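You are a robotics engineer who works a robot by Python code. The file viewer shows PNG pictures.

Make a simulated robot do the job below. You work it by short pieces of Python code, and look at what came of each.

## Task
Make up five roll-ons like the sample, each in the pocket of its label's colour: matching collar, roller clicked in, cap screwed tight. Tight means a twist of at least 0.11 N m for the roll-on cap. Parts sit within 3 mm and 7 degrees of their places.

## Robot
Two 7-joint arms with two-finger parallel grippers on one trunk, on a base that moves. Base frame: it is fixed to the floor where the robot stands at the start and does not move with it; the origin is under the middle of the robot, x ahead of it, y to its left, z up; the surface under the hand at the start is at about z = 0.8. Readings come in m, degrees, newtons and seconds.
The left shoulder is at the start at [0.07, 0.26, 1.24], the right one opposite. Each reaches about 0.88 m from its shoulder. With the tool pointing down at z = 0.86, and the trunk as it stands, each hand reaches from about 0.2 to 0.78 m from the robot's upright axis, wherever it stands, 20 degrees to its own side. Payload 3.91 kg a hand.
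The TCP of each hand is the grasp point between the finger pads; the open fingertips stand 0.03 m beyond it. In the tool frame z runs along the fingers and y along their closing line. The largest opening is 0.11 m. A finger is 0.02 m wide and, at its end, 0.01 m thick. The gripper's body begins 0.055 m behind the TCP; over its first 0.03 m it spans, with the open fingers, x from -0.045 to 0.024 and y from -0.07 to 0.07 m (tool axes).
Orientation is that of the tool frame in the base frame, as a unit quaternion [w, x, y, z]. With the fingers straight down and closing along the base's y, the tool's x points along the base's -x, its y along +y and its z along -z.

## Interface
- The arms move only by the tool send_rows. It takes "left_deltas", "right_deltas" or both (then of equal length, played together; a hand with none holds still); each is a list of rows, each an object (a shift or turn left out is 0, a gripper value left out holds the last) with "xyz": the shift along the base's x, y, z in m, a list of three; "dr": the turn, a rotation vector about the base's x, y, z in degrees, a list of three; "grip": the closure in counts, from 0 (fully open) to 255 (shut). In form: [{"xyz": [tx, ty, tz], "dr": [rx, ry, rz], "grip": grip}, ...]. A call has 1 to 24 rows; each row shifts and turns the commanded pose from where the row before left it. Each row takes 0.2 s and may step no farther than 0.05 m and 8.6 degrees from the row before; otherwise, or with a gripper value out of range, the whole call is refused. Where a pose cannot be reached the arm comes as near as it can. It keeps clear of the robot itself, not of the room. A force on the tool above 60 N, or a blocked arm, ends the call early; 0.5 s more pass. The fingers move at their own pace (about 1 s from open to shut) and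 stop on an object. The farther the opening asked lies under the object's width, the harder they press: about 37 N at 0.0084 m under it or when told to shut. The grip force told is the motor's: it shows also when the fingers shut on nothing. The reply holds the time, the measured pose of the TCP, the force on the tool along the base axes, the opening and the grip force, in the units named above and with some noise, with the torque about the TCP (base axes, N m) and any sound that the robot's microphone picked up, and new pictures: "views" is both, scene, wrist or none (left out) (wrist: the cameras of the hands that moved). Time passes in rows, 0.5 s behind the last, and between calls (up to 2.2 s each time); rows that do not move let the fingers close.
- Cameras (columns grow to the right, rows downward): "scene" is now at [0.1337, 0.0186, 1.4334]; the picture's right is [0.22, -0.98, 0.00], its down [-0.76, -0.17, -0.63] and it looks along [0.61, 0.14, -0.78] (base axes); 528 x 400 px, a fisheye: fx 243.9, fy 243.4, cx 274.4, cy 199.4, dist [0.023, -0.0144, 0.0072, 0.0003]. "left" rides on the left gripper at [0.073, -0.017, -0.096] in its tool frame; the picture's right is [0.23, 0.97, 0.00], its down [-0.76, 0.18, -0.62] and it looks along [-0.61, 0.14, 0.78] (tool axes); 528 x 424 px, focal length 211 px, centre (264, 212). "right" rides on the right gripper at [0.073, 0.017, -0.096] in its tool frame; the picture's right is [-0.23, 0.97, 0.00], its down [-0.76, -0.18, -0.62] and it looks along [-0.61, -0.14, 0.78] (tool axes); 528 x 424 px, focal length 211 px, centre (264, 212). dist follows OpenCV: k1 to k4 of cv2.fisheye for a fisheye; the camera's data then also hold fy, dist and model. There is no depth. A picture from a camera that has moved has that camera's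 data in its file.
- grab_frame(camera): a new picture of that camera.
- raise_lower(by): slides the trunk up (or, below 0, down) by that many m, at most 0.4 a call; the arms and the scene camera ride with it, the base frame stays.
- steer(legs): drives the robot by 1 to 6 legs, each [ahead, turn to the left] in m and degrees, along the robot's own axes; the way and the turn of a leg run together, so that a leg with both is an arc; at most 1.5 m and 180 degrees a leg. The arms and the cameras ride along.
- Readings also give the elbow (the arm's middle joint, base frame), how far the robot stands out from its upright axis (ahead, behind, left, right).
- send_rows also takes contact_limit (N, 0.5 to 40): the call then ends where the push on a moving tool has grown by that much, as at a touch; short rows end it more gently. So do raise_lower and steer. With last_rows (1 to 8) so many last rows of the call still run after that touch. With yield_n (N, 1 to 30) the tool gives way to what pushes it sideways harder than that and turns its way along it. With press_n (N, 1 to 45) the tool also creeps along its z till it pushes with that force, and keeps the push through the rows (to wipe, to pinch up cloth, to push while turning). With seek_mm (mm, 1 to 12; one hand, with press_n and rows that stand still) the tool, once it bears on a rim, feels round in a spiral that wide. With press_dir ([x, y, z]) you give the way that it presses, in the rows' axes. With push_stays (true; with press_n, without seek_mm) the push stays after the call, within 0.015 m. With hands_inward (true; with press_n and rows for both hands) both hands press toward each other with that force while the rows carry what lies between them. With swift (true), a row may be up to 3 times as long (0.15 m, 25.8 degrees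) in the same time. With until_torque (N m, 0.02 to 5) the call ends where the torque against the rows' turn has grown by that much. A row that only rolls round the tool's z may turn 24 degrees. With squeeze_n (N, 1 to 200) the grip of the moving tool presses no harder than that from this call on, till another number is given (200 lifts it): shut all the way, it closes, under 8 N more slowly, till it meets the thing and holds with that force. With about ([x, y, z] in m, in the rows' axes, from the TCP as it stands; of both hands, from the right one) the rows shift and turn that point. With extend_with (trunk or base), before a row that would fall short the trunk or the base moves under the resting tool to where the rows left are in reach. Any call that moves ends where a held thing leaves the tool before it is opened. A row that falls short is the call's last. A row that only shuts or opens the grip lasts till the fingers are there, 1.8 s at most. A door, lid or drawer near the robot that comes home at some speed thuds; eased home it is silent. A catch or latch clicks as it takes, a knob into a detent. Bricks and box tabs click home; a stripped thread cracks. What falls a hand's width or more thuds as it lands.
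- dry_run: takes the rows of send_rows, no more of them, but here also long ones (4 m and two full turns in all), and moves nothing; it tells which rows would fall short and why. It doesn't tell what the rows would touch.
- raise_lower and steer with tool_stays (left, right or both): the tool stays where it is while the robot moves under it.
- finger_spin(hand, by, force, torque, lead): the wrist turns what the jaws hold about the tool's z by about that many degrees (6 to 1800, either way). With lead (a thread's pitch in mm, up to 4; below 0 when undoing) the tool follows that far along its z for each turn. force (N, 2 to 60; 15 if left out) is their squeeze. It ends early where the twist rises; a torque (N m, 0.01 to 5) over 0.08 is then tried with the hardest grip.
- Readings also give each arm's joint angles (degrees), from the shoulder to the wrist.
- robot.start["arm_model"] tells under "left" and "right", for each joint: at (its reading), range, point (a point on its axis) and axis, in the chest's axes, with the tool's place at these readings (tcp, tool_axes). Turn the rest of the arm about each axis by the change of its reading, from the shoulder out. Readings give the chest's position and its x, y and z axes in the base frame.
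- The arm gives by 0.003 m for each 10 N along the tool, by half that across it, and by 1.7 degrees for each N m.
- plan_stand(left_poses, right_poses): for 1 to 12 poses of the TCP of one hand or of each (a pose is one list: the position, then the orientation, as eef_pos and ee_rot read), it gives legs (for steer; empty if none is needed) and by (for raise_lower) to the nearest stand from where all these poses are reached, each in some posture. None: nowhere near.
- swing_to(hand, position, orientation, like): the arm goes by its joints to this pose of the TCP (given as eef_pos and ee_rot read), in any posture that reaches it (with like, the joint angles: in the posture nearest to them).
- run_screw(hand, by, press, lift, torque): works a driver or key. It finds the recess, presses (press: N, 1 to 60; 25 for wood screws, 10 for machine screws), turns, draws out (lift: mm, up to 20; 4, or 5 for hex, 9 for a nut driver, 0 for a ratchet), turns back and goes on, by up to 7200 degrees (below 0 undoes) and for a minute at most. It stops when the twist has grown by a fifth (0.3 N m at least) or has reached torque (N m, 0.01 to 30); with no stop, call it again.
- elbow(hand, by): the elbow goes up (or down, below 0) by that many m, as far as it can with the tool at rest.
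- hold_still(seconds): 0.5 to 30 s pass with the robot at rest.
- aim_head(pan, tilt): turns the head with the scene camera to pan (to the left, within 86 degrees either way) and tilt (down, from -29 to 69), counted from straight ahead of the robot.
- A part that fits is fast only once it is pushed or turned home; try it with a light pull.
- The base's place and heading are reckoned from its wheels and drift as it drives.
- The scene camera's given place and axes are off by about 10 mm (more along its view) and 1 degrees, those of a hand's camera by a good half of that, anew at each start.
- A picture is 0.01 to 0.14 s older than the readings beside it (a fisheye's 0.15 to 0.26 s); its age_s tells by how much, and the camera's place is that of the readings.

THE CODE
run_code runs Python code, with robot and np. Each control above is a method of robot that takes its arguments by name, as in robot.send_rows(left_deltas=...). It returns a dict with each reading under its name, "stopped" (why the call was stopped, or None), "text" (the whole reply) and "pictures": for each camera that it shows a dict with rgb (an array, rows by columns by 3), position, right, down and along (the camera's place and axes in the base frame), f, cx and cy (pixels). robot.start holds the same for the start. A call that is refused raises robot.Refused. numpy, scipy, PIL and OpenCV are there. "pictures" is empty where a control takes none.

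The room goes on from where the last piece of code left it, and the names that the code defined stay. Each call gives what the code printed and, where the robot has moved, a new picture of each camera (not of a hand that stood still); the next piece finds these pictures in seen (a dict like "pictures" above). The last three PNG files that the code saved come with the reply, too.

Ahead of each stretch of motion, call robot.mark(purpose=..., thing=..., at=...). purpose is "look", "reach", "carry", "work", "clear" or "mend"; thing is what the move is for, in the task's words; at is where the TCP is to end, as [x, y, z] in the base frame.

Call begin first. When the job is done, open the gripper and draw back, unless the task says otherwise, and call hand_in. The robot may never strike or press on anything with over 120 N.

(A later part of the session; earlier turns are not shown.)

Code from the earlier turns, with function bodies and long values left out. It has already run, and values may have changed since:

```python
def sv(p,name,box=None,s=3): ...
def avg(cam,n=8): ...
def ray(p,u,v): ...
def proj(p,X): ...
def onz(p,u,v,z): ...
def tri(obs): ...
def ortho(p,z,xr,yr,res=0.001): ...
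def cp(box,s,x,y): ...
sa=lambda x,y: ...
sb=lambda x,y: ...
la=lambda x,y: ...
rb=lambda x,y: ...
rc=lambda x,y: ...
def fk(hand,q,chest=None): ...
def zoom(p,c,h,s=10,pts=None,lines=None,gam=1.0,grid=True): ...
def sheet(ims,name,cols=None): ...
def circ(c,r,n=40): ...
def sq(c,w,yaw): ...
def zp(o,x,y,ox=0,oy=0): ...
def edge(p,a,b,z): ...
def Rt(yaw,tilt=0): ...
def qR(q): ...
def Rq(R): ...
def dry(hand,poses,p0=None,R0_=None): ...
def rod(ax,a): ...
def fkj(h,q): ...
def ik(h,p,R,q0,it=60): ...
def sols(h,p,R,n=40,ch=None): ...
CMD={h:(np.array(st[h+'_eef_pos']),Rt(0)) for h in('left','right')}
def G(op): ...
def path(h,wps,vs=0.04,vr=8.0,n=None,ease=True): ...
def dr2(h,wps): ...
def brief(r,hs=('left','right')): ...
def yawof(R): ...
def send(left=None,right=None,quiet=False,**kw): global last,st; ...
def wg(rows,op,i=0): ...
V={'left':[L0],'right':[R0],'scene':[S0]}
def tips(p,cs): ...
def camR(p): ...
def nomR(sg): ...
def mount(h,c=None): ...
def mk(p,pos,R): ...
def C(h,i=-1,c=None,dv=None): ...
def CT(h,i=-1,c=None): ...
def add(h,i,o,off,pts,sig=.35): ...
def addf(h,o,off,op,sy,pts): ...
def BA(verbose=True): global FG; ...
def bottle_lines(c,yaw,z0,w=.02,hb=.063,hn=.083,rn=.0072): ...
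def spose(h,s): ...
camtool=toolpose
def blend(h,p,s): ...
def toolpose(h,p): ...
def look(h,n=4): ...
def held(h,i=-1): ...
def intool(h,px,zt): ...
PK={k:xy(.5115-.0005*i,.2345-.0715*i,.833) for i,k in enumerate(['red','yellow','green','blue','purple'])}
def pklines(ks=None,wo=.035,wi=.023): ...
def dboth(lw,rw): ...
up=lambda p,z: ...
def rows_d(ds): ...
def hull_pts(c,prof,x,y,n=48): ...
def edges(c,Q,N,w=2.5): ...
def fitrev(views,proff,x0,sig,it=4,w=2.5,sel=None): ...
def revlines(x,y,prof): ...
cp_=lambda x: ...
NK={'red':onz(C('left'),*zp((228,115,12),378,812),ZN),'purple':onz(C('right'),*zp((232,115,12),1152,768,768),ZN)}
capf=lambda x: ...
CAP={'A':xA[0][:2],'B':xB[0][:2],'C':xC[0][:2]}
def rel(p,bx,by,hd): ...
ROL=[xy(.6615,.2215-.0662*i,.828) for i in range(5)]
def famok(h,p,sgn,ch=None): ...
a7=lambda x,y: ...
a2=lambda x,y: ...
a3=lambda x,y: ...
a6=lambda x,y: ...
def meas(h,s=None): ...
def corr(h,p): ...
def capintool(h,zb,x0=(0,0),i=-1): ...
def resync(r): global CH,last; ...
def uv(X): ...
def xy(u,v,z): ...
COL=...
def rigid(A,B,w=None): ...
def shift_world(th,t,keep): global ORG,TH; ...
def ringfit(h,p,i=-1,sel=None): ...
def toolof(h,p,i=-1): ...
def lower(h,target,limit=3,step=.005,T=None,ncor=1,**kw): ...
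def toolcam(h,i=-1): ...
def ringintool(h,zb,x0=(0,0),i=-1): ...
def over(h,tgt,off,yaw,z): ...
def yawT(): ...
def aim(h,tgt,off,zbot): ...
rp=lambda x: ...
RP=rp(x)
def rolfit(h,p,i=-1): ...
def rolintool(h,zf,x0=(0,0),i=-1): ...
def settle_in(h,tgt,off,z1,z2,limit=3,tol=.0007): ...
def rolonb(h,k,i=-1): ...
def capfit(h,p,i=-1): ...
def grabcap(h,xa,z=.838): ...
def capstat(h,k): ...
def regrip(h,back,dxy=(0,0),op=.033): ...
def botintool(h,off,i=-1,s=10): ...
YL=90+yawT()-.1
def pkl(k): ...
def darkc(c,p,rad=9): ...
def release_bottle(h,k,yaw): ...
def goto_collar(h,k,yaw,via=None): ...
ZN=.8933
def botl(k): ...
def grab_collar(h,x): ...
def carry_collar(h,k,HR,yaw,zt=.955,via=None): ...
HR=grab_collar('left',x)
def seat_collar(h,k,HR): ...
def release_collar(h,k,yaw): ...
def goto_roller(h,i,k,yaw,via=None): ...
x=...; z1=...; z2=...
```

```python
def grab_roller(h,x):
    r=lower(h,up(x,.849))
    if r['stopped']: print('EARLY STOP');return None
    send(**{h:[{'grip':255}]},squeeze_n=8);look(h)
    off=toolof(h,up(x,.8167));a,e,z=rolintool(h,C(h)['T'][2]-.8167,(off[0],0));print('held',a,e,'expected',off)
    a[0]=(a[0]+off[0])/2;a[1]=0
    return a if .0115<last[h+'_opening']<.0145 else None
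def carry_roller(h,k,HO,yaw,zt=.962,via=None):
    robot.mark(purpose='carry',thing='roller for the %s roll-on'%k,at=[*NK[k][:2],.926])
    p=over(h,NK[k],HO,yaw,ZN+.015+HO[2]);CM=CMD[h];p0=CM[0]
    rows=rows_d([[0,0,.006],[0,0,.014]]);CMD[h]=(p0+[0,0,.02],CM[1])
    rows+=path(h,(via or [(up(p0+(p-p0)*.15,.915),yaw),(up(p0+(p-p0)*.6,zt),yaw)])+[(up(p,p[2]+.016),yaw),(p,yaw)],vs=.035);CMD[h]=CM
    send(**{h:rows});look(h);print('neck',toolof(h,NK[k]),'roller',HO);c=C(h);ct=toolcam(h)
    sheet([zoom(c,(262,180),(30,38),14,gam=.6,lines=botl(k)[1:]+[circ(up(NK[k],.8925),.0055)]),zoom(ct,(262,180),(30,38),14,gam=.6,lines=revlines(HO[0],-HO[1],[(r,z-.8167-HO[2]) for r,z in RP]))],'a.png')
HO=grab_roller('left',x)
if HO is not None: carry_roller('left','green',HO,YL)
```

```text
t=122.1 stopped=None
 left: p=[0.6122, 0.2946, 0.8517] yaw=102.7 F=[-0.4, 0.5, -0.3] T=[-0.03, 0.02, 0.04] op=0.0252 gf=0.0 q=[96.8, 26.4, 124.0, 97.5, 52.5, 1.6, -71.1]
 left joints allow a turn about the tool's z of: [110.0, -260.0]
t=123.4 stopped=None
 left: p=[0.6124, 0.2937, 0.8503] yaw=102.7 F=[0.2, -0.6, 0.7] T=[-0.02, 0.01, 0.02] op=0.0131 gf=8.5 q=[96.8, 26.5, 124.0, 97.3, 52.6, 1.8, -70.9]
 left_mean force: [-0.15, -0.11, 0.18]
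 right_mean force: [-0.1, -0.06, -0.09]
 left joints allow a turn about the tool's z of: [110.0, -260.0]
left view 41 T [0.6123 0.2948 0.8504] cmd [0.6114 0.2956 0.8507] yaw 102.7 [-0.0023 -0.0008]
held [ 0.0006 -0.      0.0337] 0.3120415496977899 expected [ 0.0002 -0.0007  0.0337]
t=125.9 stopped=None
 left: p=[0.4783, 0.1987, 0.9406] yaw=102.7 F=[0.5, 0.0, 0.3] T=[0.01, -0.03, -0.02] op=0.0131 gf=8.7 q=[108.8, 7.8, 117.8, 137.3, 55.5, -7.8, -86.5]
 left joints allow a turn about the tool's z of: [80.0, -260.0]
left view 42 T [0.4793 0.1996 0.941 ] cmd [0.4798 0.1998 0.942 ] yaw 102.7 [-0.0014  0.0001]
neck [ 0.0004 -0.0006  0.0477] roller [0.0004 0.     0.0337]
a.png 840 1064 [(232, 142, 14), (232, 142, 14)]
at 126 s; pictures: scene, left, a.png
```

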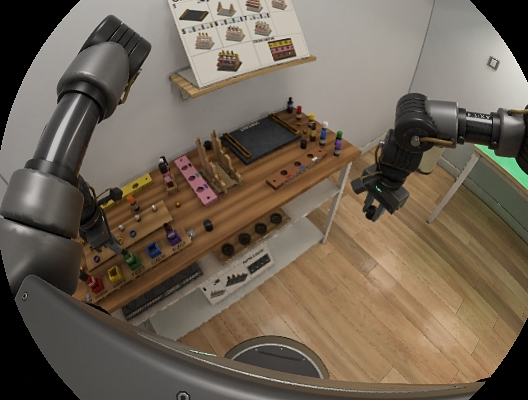

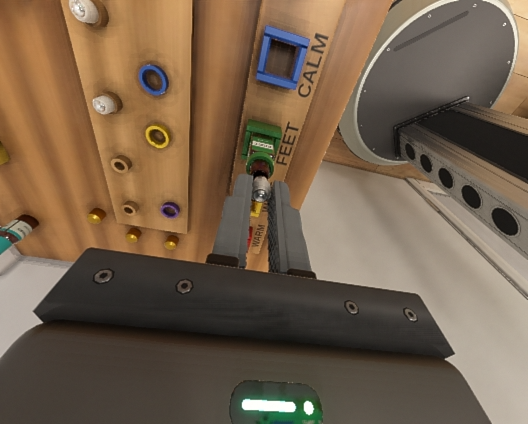

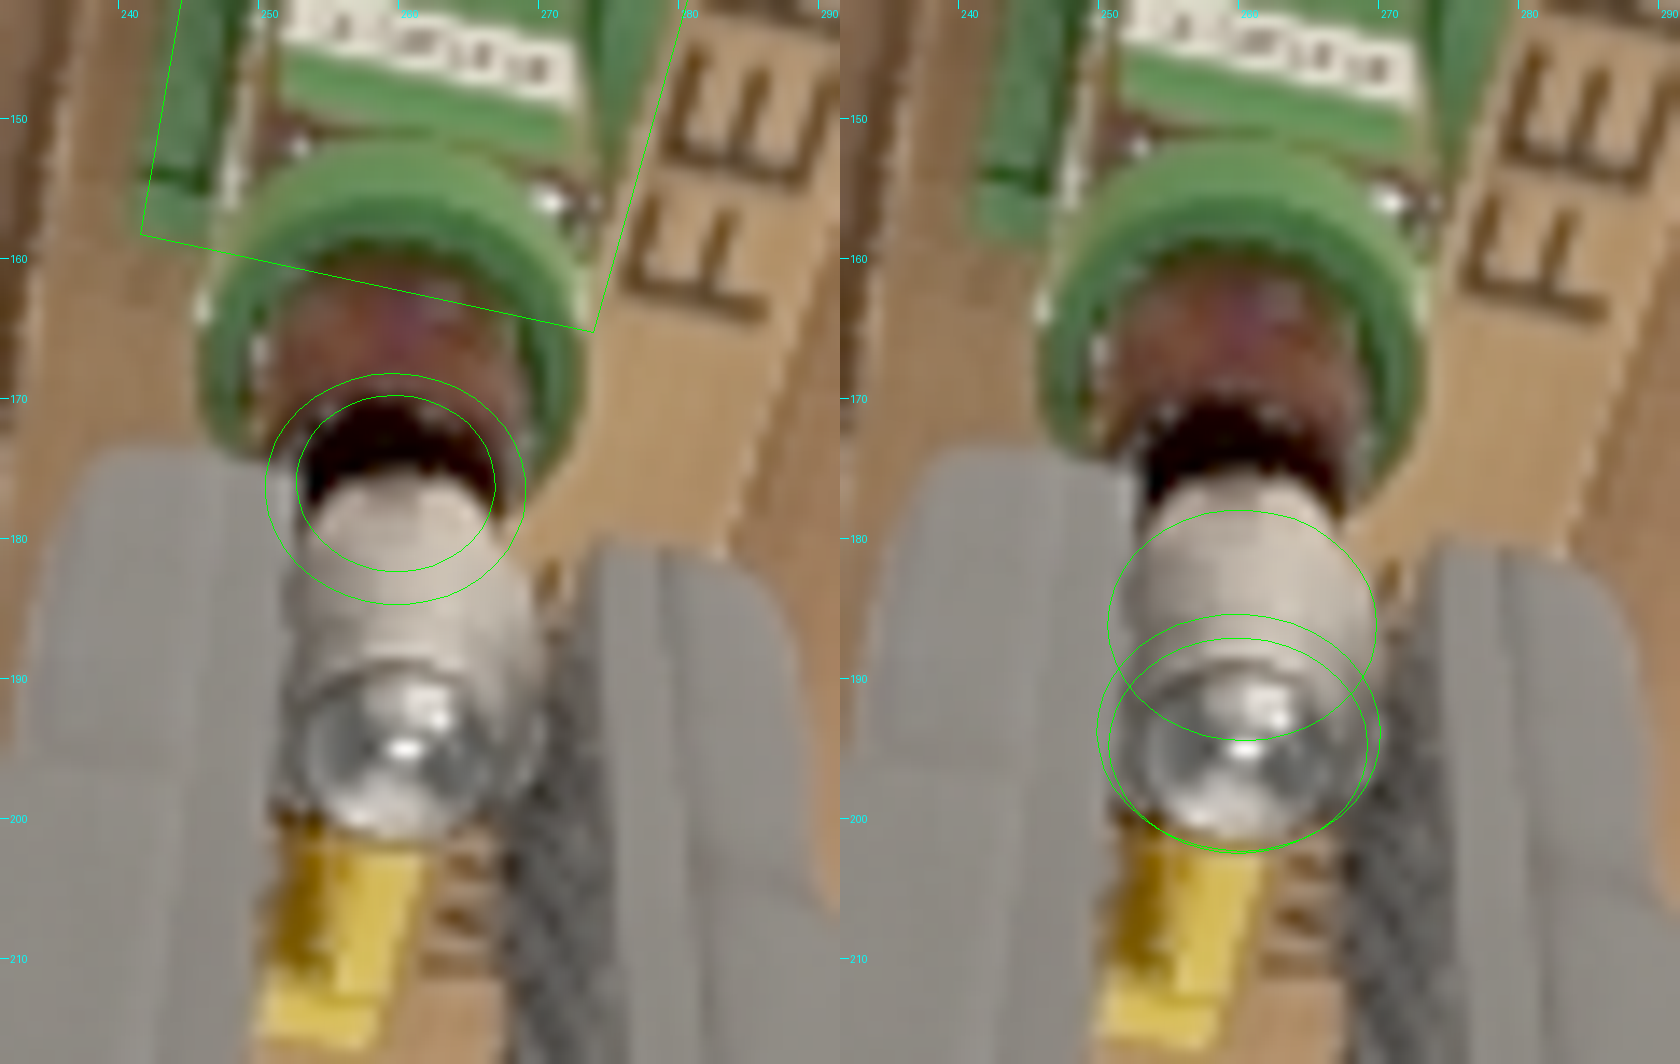

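```python
def push_roller(h,k,HO):
    robot.mark(purpose='work',thing='roller of the %s roll-on'%k,at=[*NK[k][:2],.926])
    r=lower(h,aim(h,NK[k],HO,ZN-.005),limit=7,step=.003);look(h);b=C(h)['T'][2]-HO[2];print('flange',b)
    sheet([zoom(C(h),(262,180),(30,38),12,gam=.6)],'a.png')
    return 'snap' in r['text'],b
print(push_roller('left','green',HO))
```

```text
t=128.0 stopped=stopped in row 7 (left hand): the force on the tool changed by as much as was asked; the commanded pose now lies on the row's line, as far along as the tool got
 left: p=[0.4811, 0.199, 0.9272] yaw=102.7 F=[0.3, -0.3, 0.2] T=[-0.01, -0.01, 0.01] op=0.0131 gf=8.2 q=[106.7, 8.2, 119.3, 135.7, 55.8, -9.2, -85.2]
 left joints allow a turn about the tool's z of: [80.0, -250.0]
 heard: snap
 stopped in row 7 (left hand): the force on the tool changed by as much as was asked; the commanded pose now lies on the row's line, as far along as the tool got
left view 43 T [0.4811 0.1988 0.9281] cmd [0.4811 0.199  0.9272] yaw 102.6 [-0.0022 -0.0013]
flange 0.8943398127694813
a.png 720 912 [(232, 142, 12)]
(True, np.float64(0.8943398127694813))
at 128 s; pictures: scene, left, a.png
```

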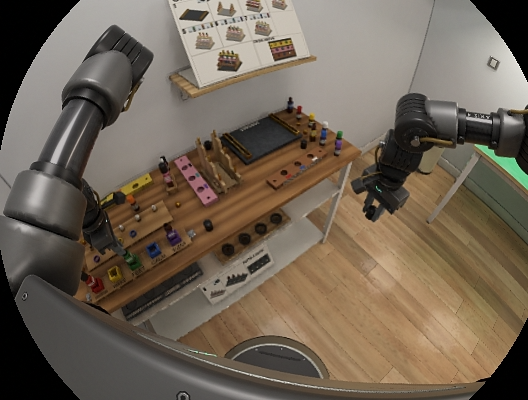

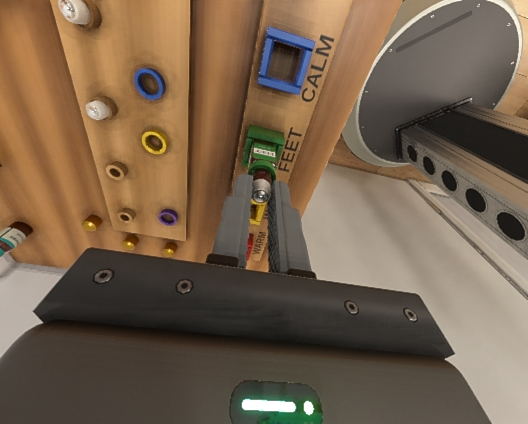

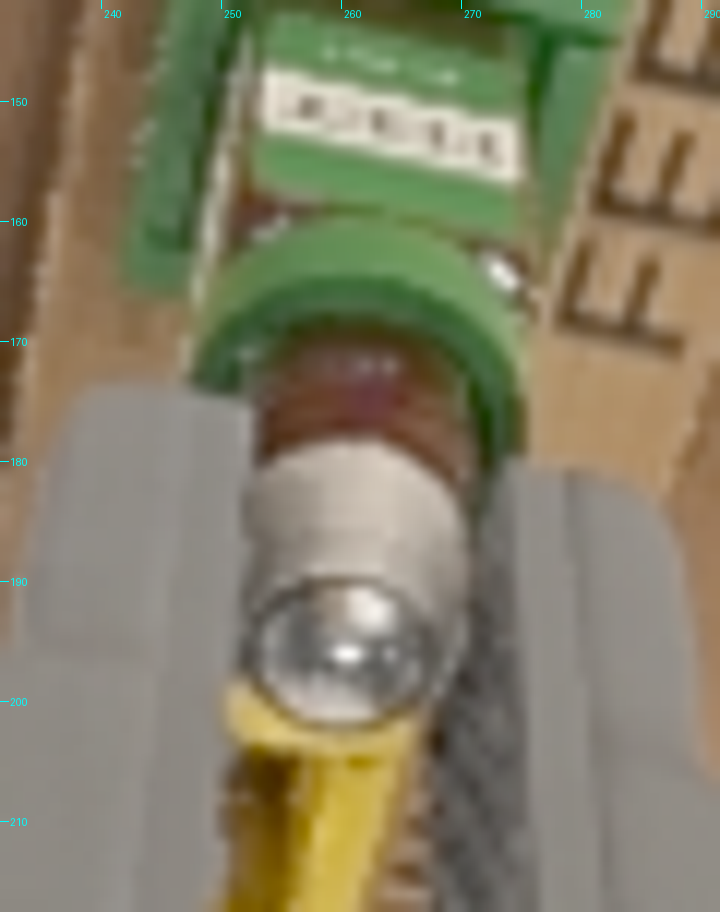

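```python
def release_roller(h,k,yaw):
    robot.mark(purpose='clear',thing='roller of the %s roll-on'%k,at=[*NK[k][:2],.96])
    send(**{h:[{'grip':G(.034)}]+path(h,[(up(CMD[h][0],.96),yaw)],vs=.035)});look(h)
    x,e,z=rolonb(h,k);print(k,'roller',x,e,'neck was',NK[k]);NK[k]=up(x,ZN);return z
z1=release_roller('left','green',YL)
p0=CMD['left'][0];YL=150
x,z2=goto_collar('left','purple',YL,via=[(up(p0+(COL['purple']-p0)*.7,.945),138)]);sheet([z1,z2],'a.png')
```

```text
t=129.2 stopped=None
 left: p=[0.4814, 0.199, 0.9571] yaw=102.7 F=[0.4, -0.2, -0.3] T=[0.03, 0.03, 0.0] op=0.0342 gf=0.0 q=[111.1, 7.0, 115.4, 137.6, 55.7, -4.7, -86.8]
 left joints allow a turn about the tool's z of: [80.0, -260.0]
left view 44 T [0.4824 0.2001 0.9578] cmd [0.4811 0.199  0.96  ] yaw 102.7 [-0.0027  0.0001]
green roller [0.4807 0.1987] 0.23915240441126956 neck was [0.4799 0.1994 0.8933]
t=131.4 stopped=None
 left: p=[0.5486, 0.3414, 0.8607] yaw=150.0 F=[0.1, 0.3, 0.2] T=[-0.02, 0.01, -0.02] op=0.0342 gf=0.1 q=[98.8, 32.3, 121.5, 108.3, 53.3, -3.4, -38.5]
 left joints allow a turn about the tool's z of: [140.0, -220.0]
left view 45 T [0.5476 0.3417 0.8607] cmd [0.5494 0.34   0.863 ] yaw 150.0 [-0.0011 -0.0008]
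purple collar [0.5486 0.3409] 0.22064758920545394 [-0.7945  0.8772] [0.0012 0.0002 0.0537]
a.png 760 960 [(225, 117, 10), (228, 126, 10)]
at 131 s; pictures: scene, left, a.png
```

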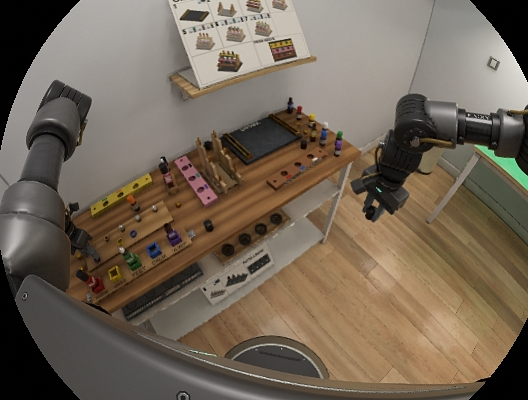

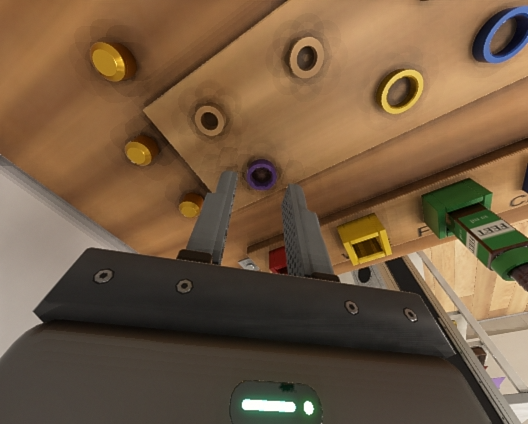

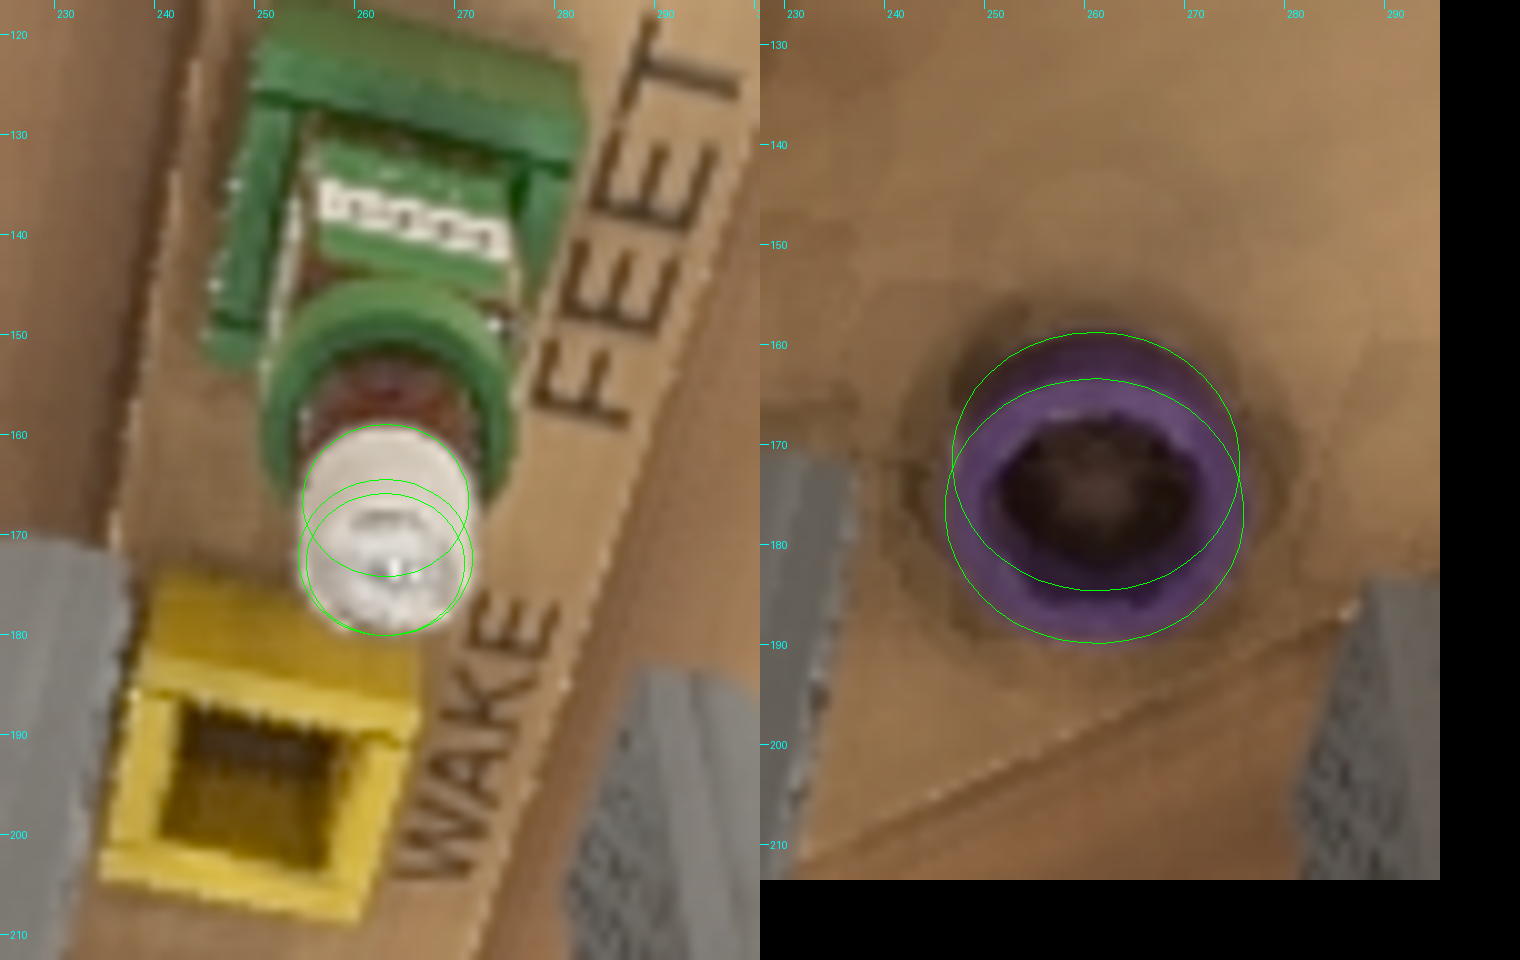

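```python
HR=grab_collar('left',x)
if HR is not None:
    p0=CMD['left'][0];YL=205
    carry_collar('left','purple',HR,YL,via=[(up(p0,.885),153),([.552,.27,.945],170),([.535,.12,.958],198)])
```

```text
t=133.0 stopped=None
 left: p=[0.5489, 0.339, 0.8417] yaw=149.9 F=[0.8, 0.3, -0.3] T=[0.0, 0.01, 0.01] op=0.0342 gf=0.0 q=[96.1, 32.6, 124.4, 106.5, 52.4, -5.0, -37.2]
 left joints allow a turn about the tool's z of: [140.0, -230.0]
t=134.3 stopped=None
 left: p=[0.5486, 0.3391, 0.8417] yaw=149.7 F=[-0.6, 0.4, -0.4] T=[-0.01, -0.02, 0.0] op=0.0223 gf=10.3 q=[96.0, 32.3, 124.3, 106.8, 52.2, -5.4, -37.1]
 left_mean force: [0.24, -0.13, 0.23]
 right_mean force: [0.06, -0.1, -0.21]
 left joints allow a turn about the tool's z of: [140.0, -230.0]
left view 46 T [0.5481 0.3391 0.8415] cmd [0.5503 0.3392 0.8418] yaw 149.8 [0.0034 0.0048]
held [-0.0003  0.      0.0345] 0.12277375864367032
t=137.0 stopped=None
 left: p=[0.5115, 0.0571, 0.9363] yaw=-155.2 F=[0.4, 0.0, 0.4] T=[-0.01, -0.01, -0.01] op=0.0223 gf=9.7 q=[112.8, -11.6, 132.6, 126.7, 46.9, -1.7, 48.0]
 left joints allow a turn about the tool's z of: [220.0, -120.0]
left view 47 T [0.5105 0.0565 0.936 ] cmd [0.5101 0.0569 0.9368] yaw -155.2 [-0.004  0.004]
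held [-0.0001 -0.0001  0.0345] 0.16046493374148418 neck [-0.0004 -0.0002  0.0427]
a.png 864 1104 [(226, 126, 12), (226, 126, 12)]
at 137 s; pictures: scene, left, a.png
```

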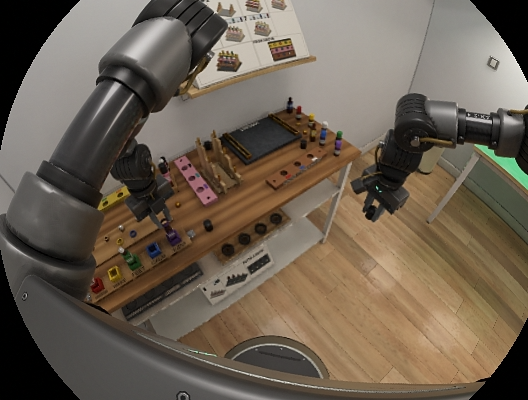

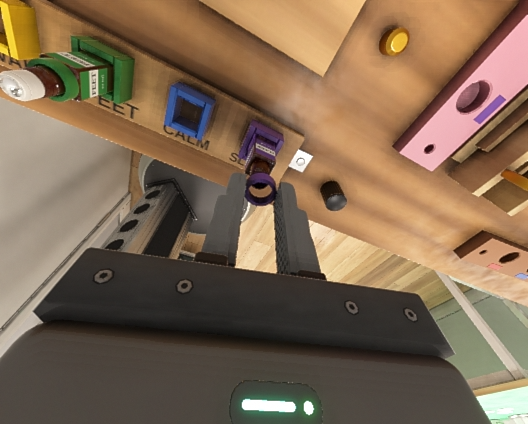

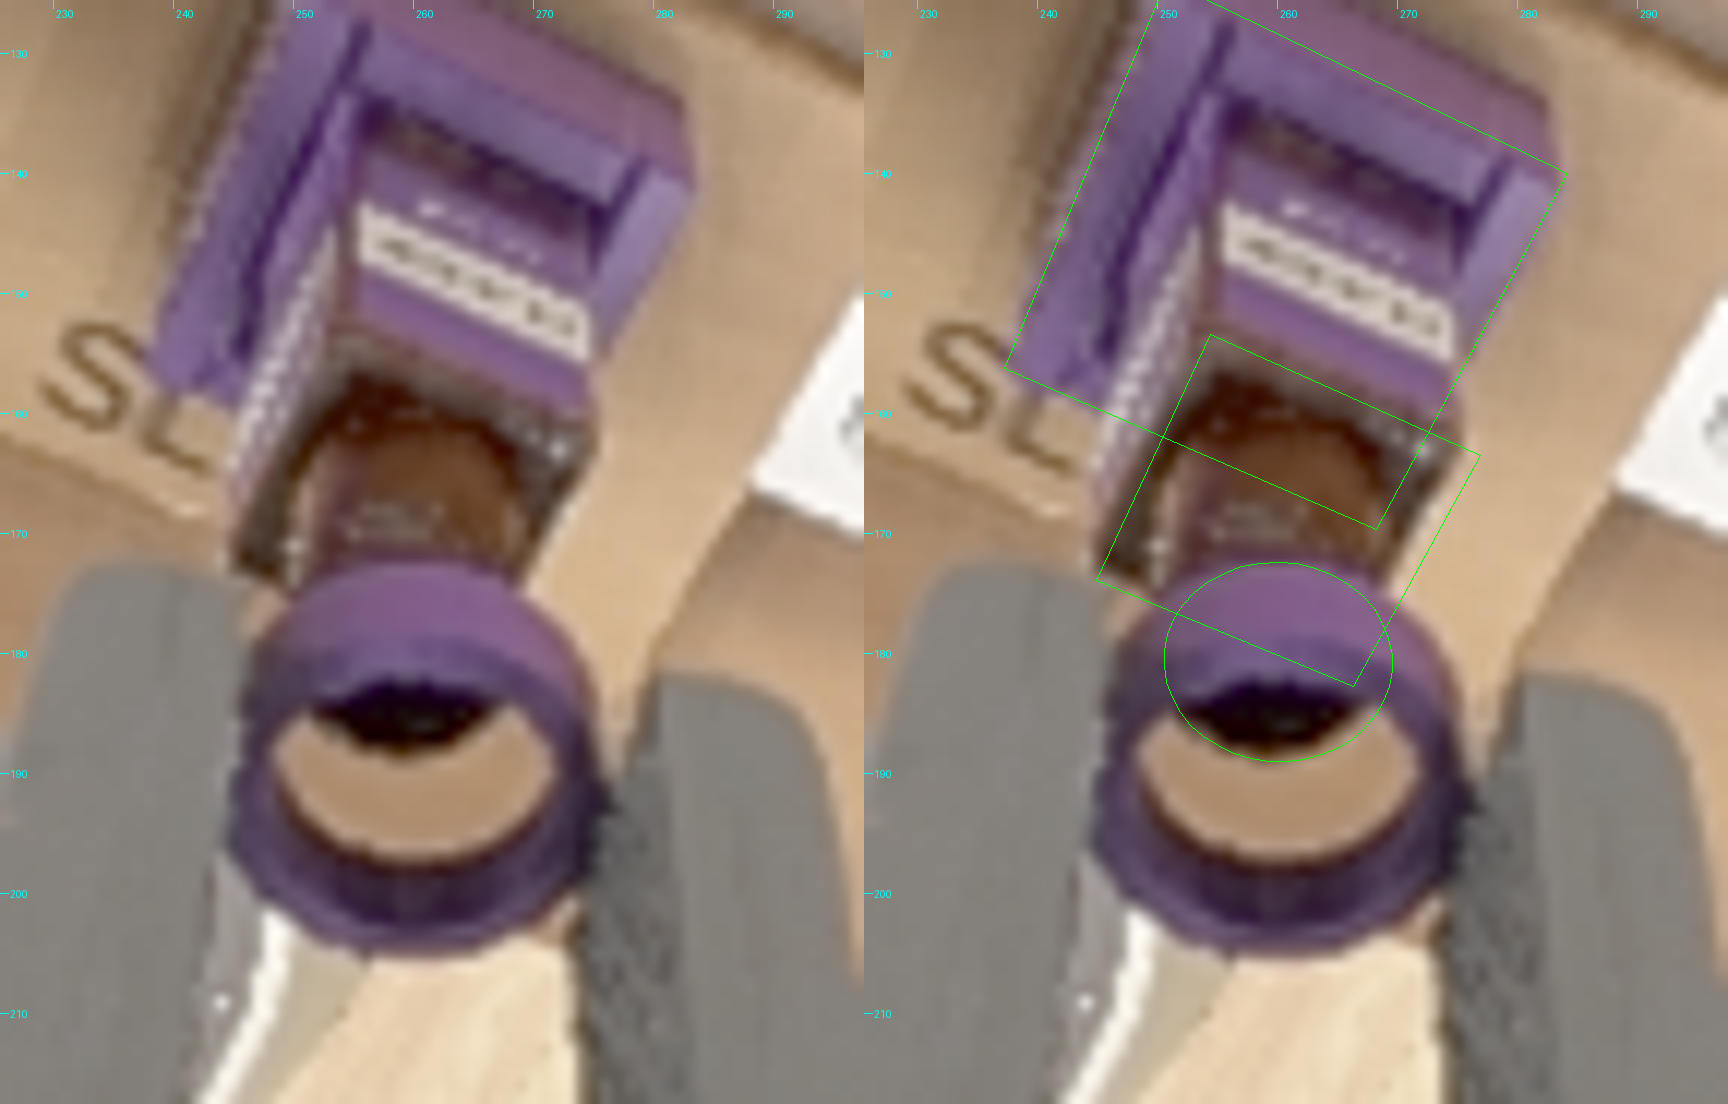

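```python
NK['purple']=NK['purple']+C('left')['R']@[.0003,-.0005,0]
if seat_collar('left','purple',HR):
    z1=release_collar('left','purple',YL);p0=CMD['left'][0];YL=240
    x,z2=goto_roller('left',2,'purple',YL,via=[(up(p0+(ROL[2]-p0)*.65,.935),232)]);sheet([z1,z2],'a.png')
```

```text
t=139.1 stopped=None
 left: p=[0.5093, 0.0587, 0.9098] yaw=-155.3 F=[-0.7, 0.3, -0.3] T=[-0.01, -0.03, -0.02] op=0.0223 gf=9.4 q=[108.8, -10.6, 133.7, 124.9, 46.7, -4.9, 48.8]
 left joints allow a turn about the tool's z of: [220.0, -120.0]
left view 48 T [0.5096 0.0585 0.9088] cmd [0.51   0.0576 0.9077] yaw -155.2 [-0.003   0.0027]
collar bottom 0.8743263698610766
t=140.4 stopped=None
 left: p=[0.51, 0.0586, 0.9431] yaw=-155.3 F=[-0.4, -0.6, -0.2] T=[0.01, 0.01, 0.02] op=0.0338 gf=0.1 q=[113.5, -11.7, 131.4, 127.7, 47.8, -1.2, 46.9]
 left joints allow a turn about the tool's z of: [220.0, -120.0]
left view 49 T [0.5074 0.0603 0.9432] cmd [0.51   0.0576 0.942 ] yaw -155.2 [-0.0037  0.0028]
purple neck [0.5078 0.0576 0.8933] was [0.51   0.0573 0.8933]
t=143.2 stopped=None
 left: p=[0.6297, 0.2294, 0.8747] yaw=-120.2 F=[0.2, -0.2, 0.0] T=[0.02, 0.03, -0.02] op=0.0271 gf=0.1 q=[103.3, 20.1, 128.1, 99.7, 46.2, 6.1, 70.9]
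 left joints allow a turn about the tool's z of: [250.0, -110.0]
left view 50 T [0.6284 0.2303 0.8742] cmd [0.627 0.23  0.872] yaw -120.2 [-0.005  -0.0009]
roller [0.6269 0.231 ] 0.1725054083865496 [-0.1427  1.0469] [ 0.0001 -0.0015  0.0575]
a.png 680 880 [(228, 121, 10), (228, 126, 10)]
at 143 s; pictures: scene, left, a.png
```

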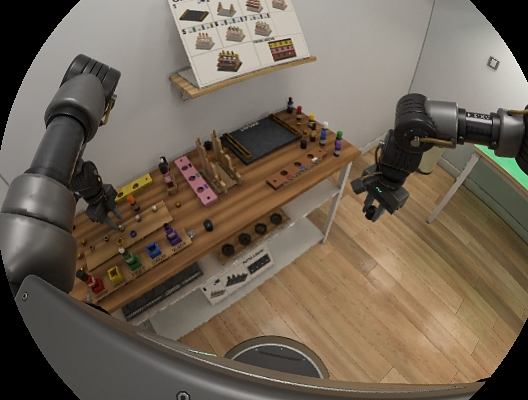

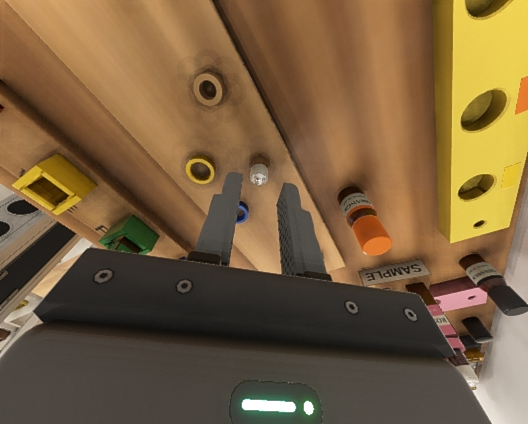

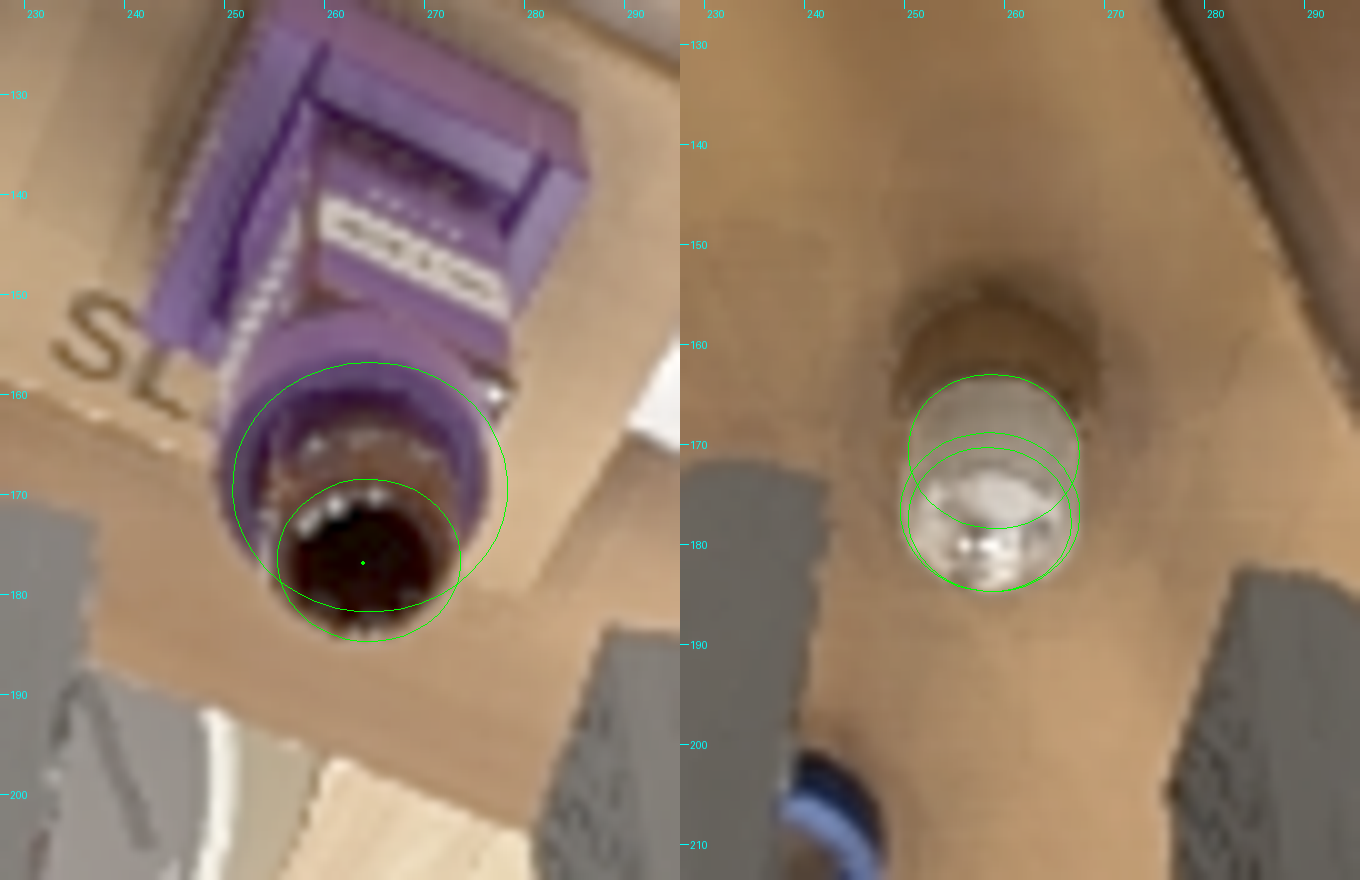

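```python
for i in(47,48,49,50):
    p=V['left'][i];print(i,camtool('left',p)[0],spose('left',p['st'])[0],p['st']['left_eef_pos'],p['st']['chest position'])
HO=grab_roller('left',x)
if HO is not None: carry_roller('left','purple',HO,YL)
```

```text
47 [0.5098 0.0563 0.936 ] [0.5104 0.0564 0.9359] [0.5115, 0.0571, 0.9363] [-0.0362, 0.0137, 1.2369]
48 [0.5097 0.0588 0.9093] [0.5096 0.0583 0.9083] [0.5093, 0.0587, 0.9098] [-0.0373, 0.0132, 1.2357]
49 [0.5076 0.0605 0.943 ] [0.5065 0.0607 0.9432] [0.51, 0.0586, 0.9431] [-0.0386, 0.0144, 1.2367]
50 [0.6282 0.2307 0.8745] [0.628  0.2305 0.8739] [0.6297, 0.2294, 0.8747] [-0.0368, 0.0138, 1.2367]
t=145.1 stopped=None
 left: p=[0.625, 0.2315, 0.8482] yaw=-120.2 F=[0.1, 0.6, -0.1] T=[0.03, -0.01, 0.02] op=0.0271 gf=0.0 q=[99.8, 20.9, 130.4, 97.8, 45.5, 4.1, 71.8]
 left joints allow a turn about the tool's z of: [250.0, -110.0]
t=146.5 stopped=None
 left: p=[0.6265, 0.2299, 0.8497] yaw=-120.3 F=[1.5, -0.7, 1.2] T=[-0.05, -0.09, 0.0] op=0.0131 gf=9.6 q=[99.9, 21.0, 130.3, 97.9, 45.6, 3.9, 71.7]
 left_mean force: [0.68, -0.35, 0.31]
 right_mean force: [-0.17, -0.08, -0.16]
 left joints allow a turn about the tool's z of: [250.0, -110.0]
left view 51 T [0.6258 0.2313 0.8489] cmd [0.6255 0.2307 0.8468] yaw -120.2 [-0.0036 -0.0014]
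held [0.0002 0.0003 0.0322] 0.2972857226628413 expected [0.0004 0.0011 0.0322]
t=149.8 stopped=None
 left: p=[0.5076, 0.0557, 0.9422] yaw=-120.2 F=[0.1, 1.3, 0.1] T=[-0.01, 0.01, -0.03] op=0.013 gf=10.0 q=[114.8, -10.6, 133.9, 127.5, 45.2, -1.0, 82.0]
 left joints allow a turn about the tool's z of: [250.0, -90.0]
left view 52 T [0.5082 0.0565 0.9421] cmd [0.5084 0.0572 0.9405] yaw -120.2 [-0.0055 -0.0009]
neck [0.0012 0.     0.0488] roller [0.0003 0.     0.0322]
a.png 840 1064 [(232, 142, 14), (232, 142, 14)]
at 150 s; pictures: scene, left, a.png
```

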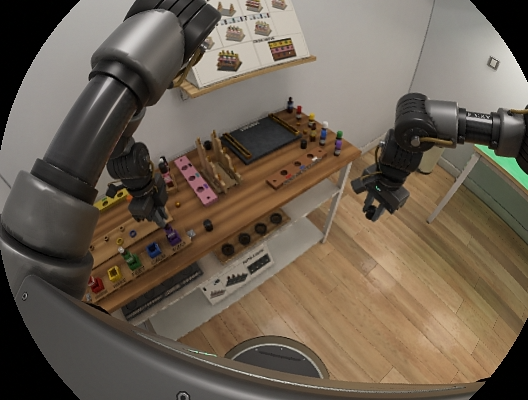

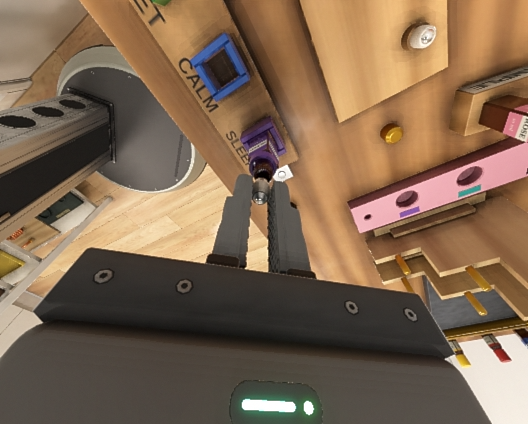

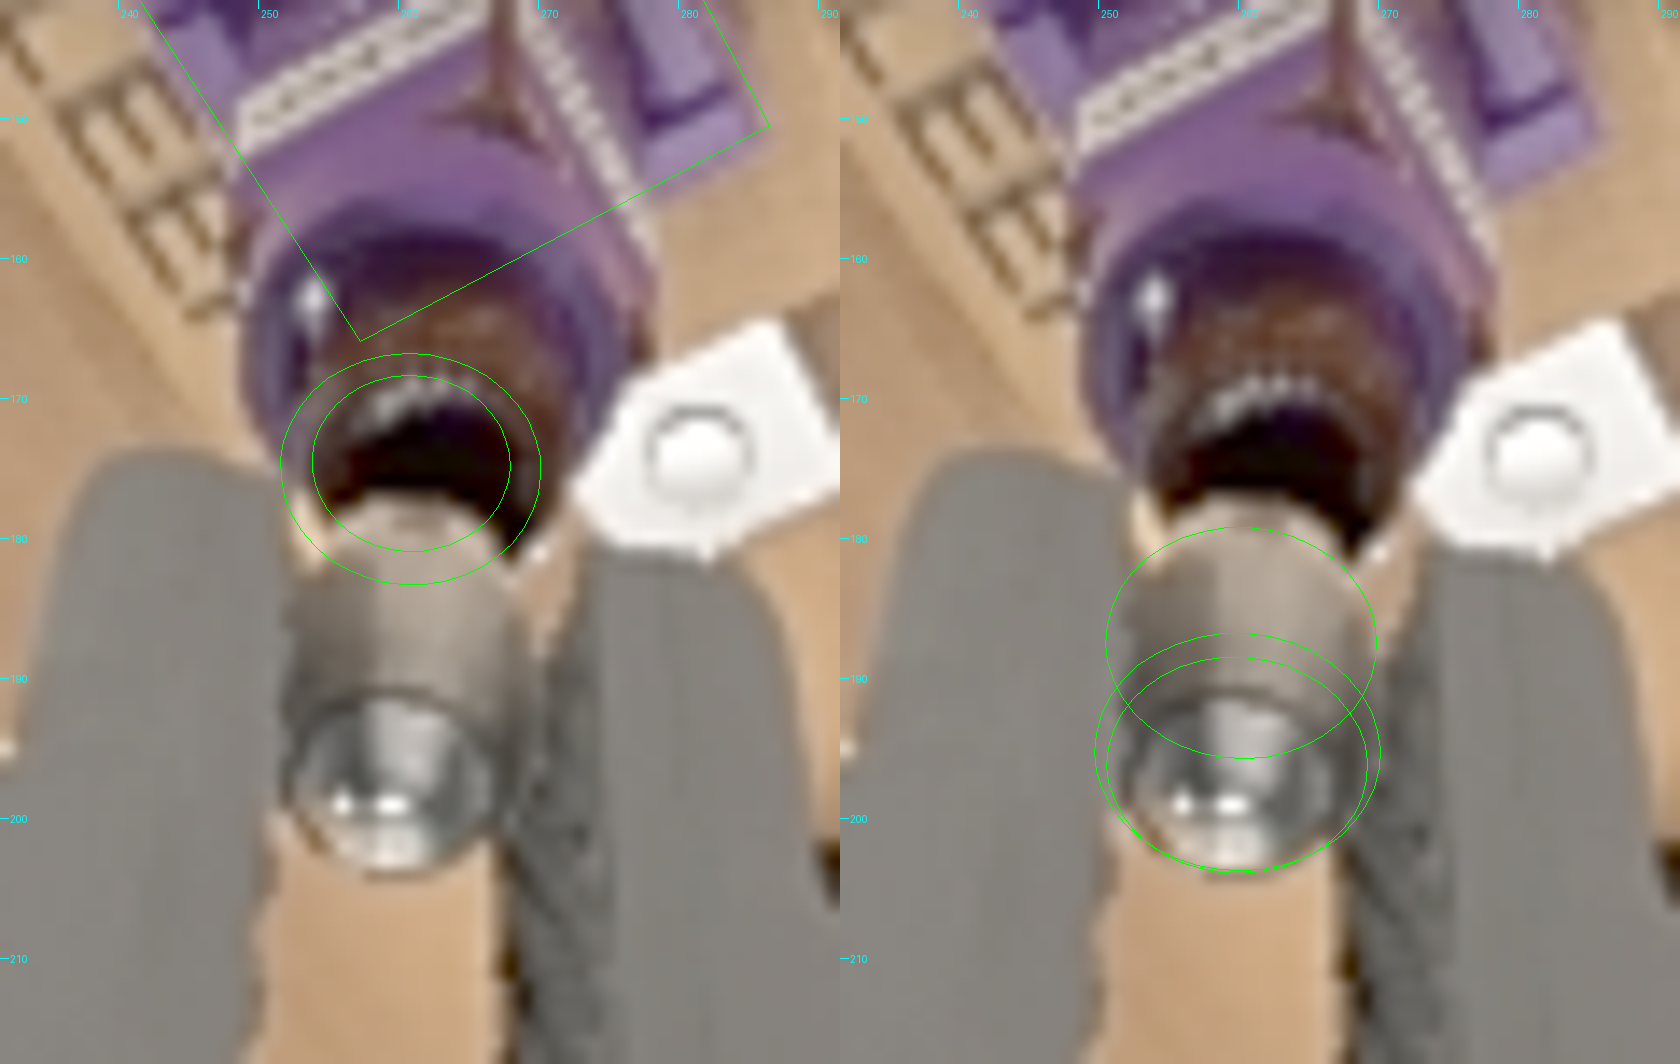

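```python
c=C('left');NK['purple']=up(onz(c,*zp((232,142,14),433,483),.8925),ZN);print(NK['purple'],toolof('left',NK['purple']));HO[0]=.0001
print(push_roller('left','purple',HO))
```

```text
[0.5094 0.0561 0.8933] [0.0004 0.0015 0.0488]
t=152.1 stopped=stopped in row 8 (left hand): the force on the tool changed by as much as was asked; the commanded pose now lies on the row's line, as far along as the tool got
 left: p=[0.5101, 0.0577, 0.9255] yaw=-120.3 F=[-1.0, 0.3, 0.8] T=[-0.05, 0.03, -0.02] op=0.013 gf=9.8 q=[112.3, -10.0, 134.5, 126.1, 45.2, -2.8, 82.7]
 left joints allow a turn about the tool's z of: [250.0, -90.0]
 heard: snap
 stopped in row 8 (left hand): the force on the tool changed by as much as was asked; the commanded pose now lies on the row's line, as far along as the tool got
left view 53 T [0.5102 0.0571 0.9257] cmd [0.5101 0.0577 0.9255] yaw -120.2 [-0.0047 -0.0013]
flange 0.8935431695285728
a.png 720 912 [(232, 142, 12)]
(True, np.float64(0.8935431695285728))
at 152 s; pictures: scene, left, a.png
```

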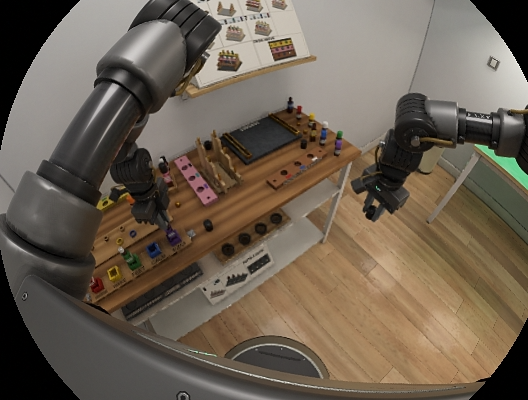

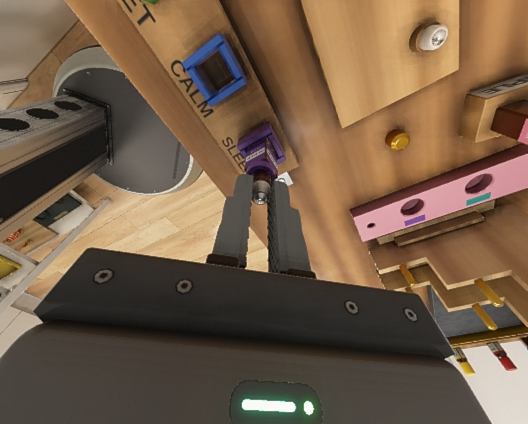

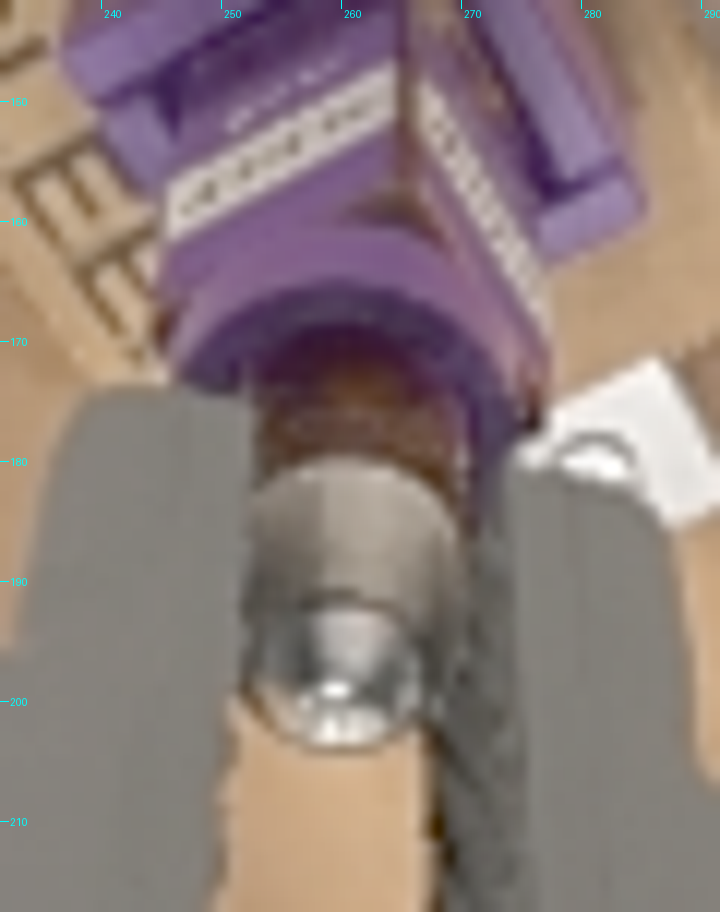

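```python
z1=release_roller('left','purple',YL);p0=CMD['left'][0];pb=CAP['B']
w=[(up(p0[:2]*.45+pb*.55,.95),272),(up(pb,.905),298),(up(pb,.872),298)]
t=dr2('left',w+[(up(pb,.838),298),(up(pb,.90),298),(up(p0[:2]*.3+pb*.7,.96),305),(up(p0,.972),315),(up(NK['green'],.97),353),(up(NK['green'],.92),353)]);print(t)
if t.startswith('every'):
    robot.mark(purpose='reach',thing='cap for the green roll-on',at=[*pb,.838])
    send(wg(path('left',w,vs=.035),.04,1));look('left')
    xa,e=capfit('left',pb);print(xa,e,toolof('left',up(xa,.8)))
    sheet([z1,zoom(C('left'),(262,168),(38,48),10,gam=.7,lines=revlines(*xa[:2],capf(xa)))],'a.png')
```

```text
t=153.3 stopped=None
 left: p=[0.5119, 0.0591, 0.9599] yaw=-119.7 F=[-0.4, 0.0, 0.1] T=[0.02, 0.02, -0.03] op=0.0341 gf=0.1 q=[116.9, -11.0, 132.1, 128.3, 46.2, 0.8, 81.5]
 left joints allow a turn about the tool's z of: [250.0, -90.0]
left view 54 T [0.5115 0.0584 0.9595] cmd [0.5101 0.0577 0.96  ] yaw -119.8 [ 0.0019 -0.0039]
purple roller [0.5105 0.0575] 0.16002865168937064 neck was [0.5094 0.0561 0.8933]
every row is in reach
t=155.8 stopped=None
 left: p=[0.5109, -0.0533, 0.8717] yaw=-61.6 F=[0.6, -0.7, 0.9] T=[-0.02, -0.01, -0.02] op=0.0399 gf=0.1 q=[107.3, -20.1, 144.7, 111.8, 39.2, -0.5, 163.9]
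 left joints allow a turn about the tool's z of: [330.0, -10.0]
left view 55 T [ 0.5101 -0.0551  0.872 ] cmd [ 0.5126 -0.0532  0.872 ] yaw -61.7 [0.0034 0.0032]
[ 0.5117 -0.0534  0.0124  0.8     0.83  ] 0.14145674749101134 [0.0007 0.0019 0.072 ]
a.png 760 960 [(222, 118, 10), (224, 120, 10)]
at 156 s; pictures: scene, left, a.png
```

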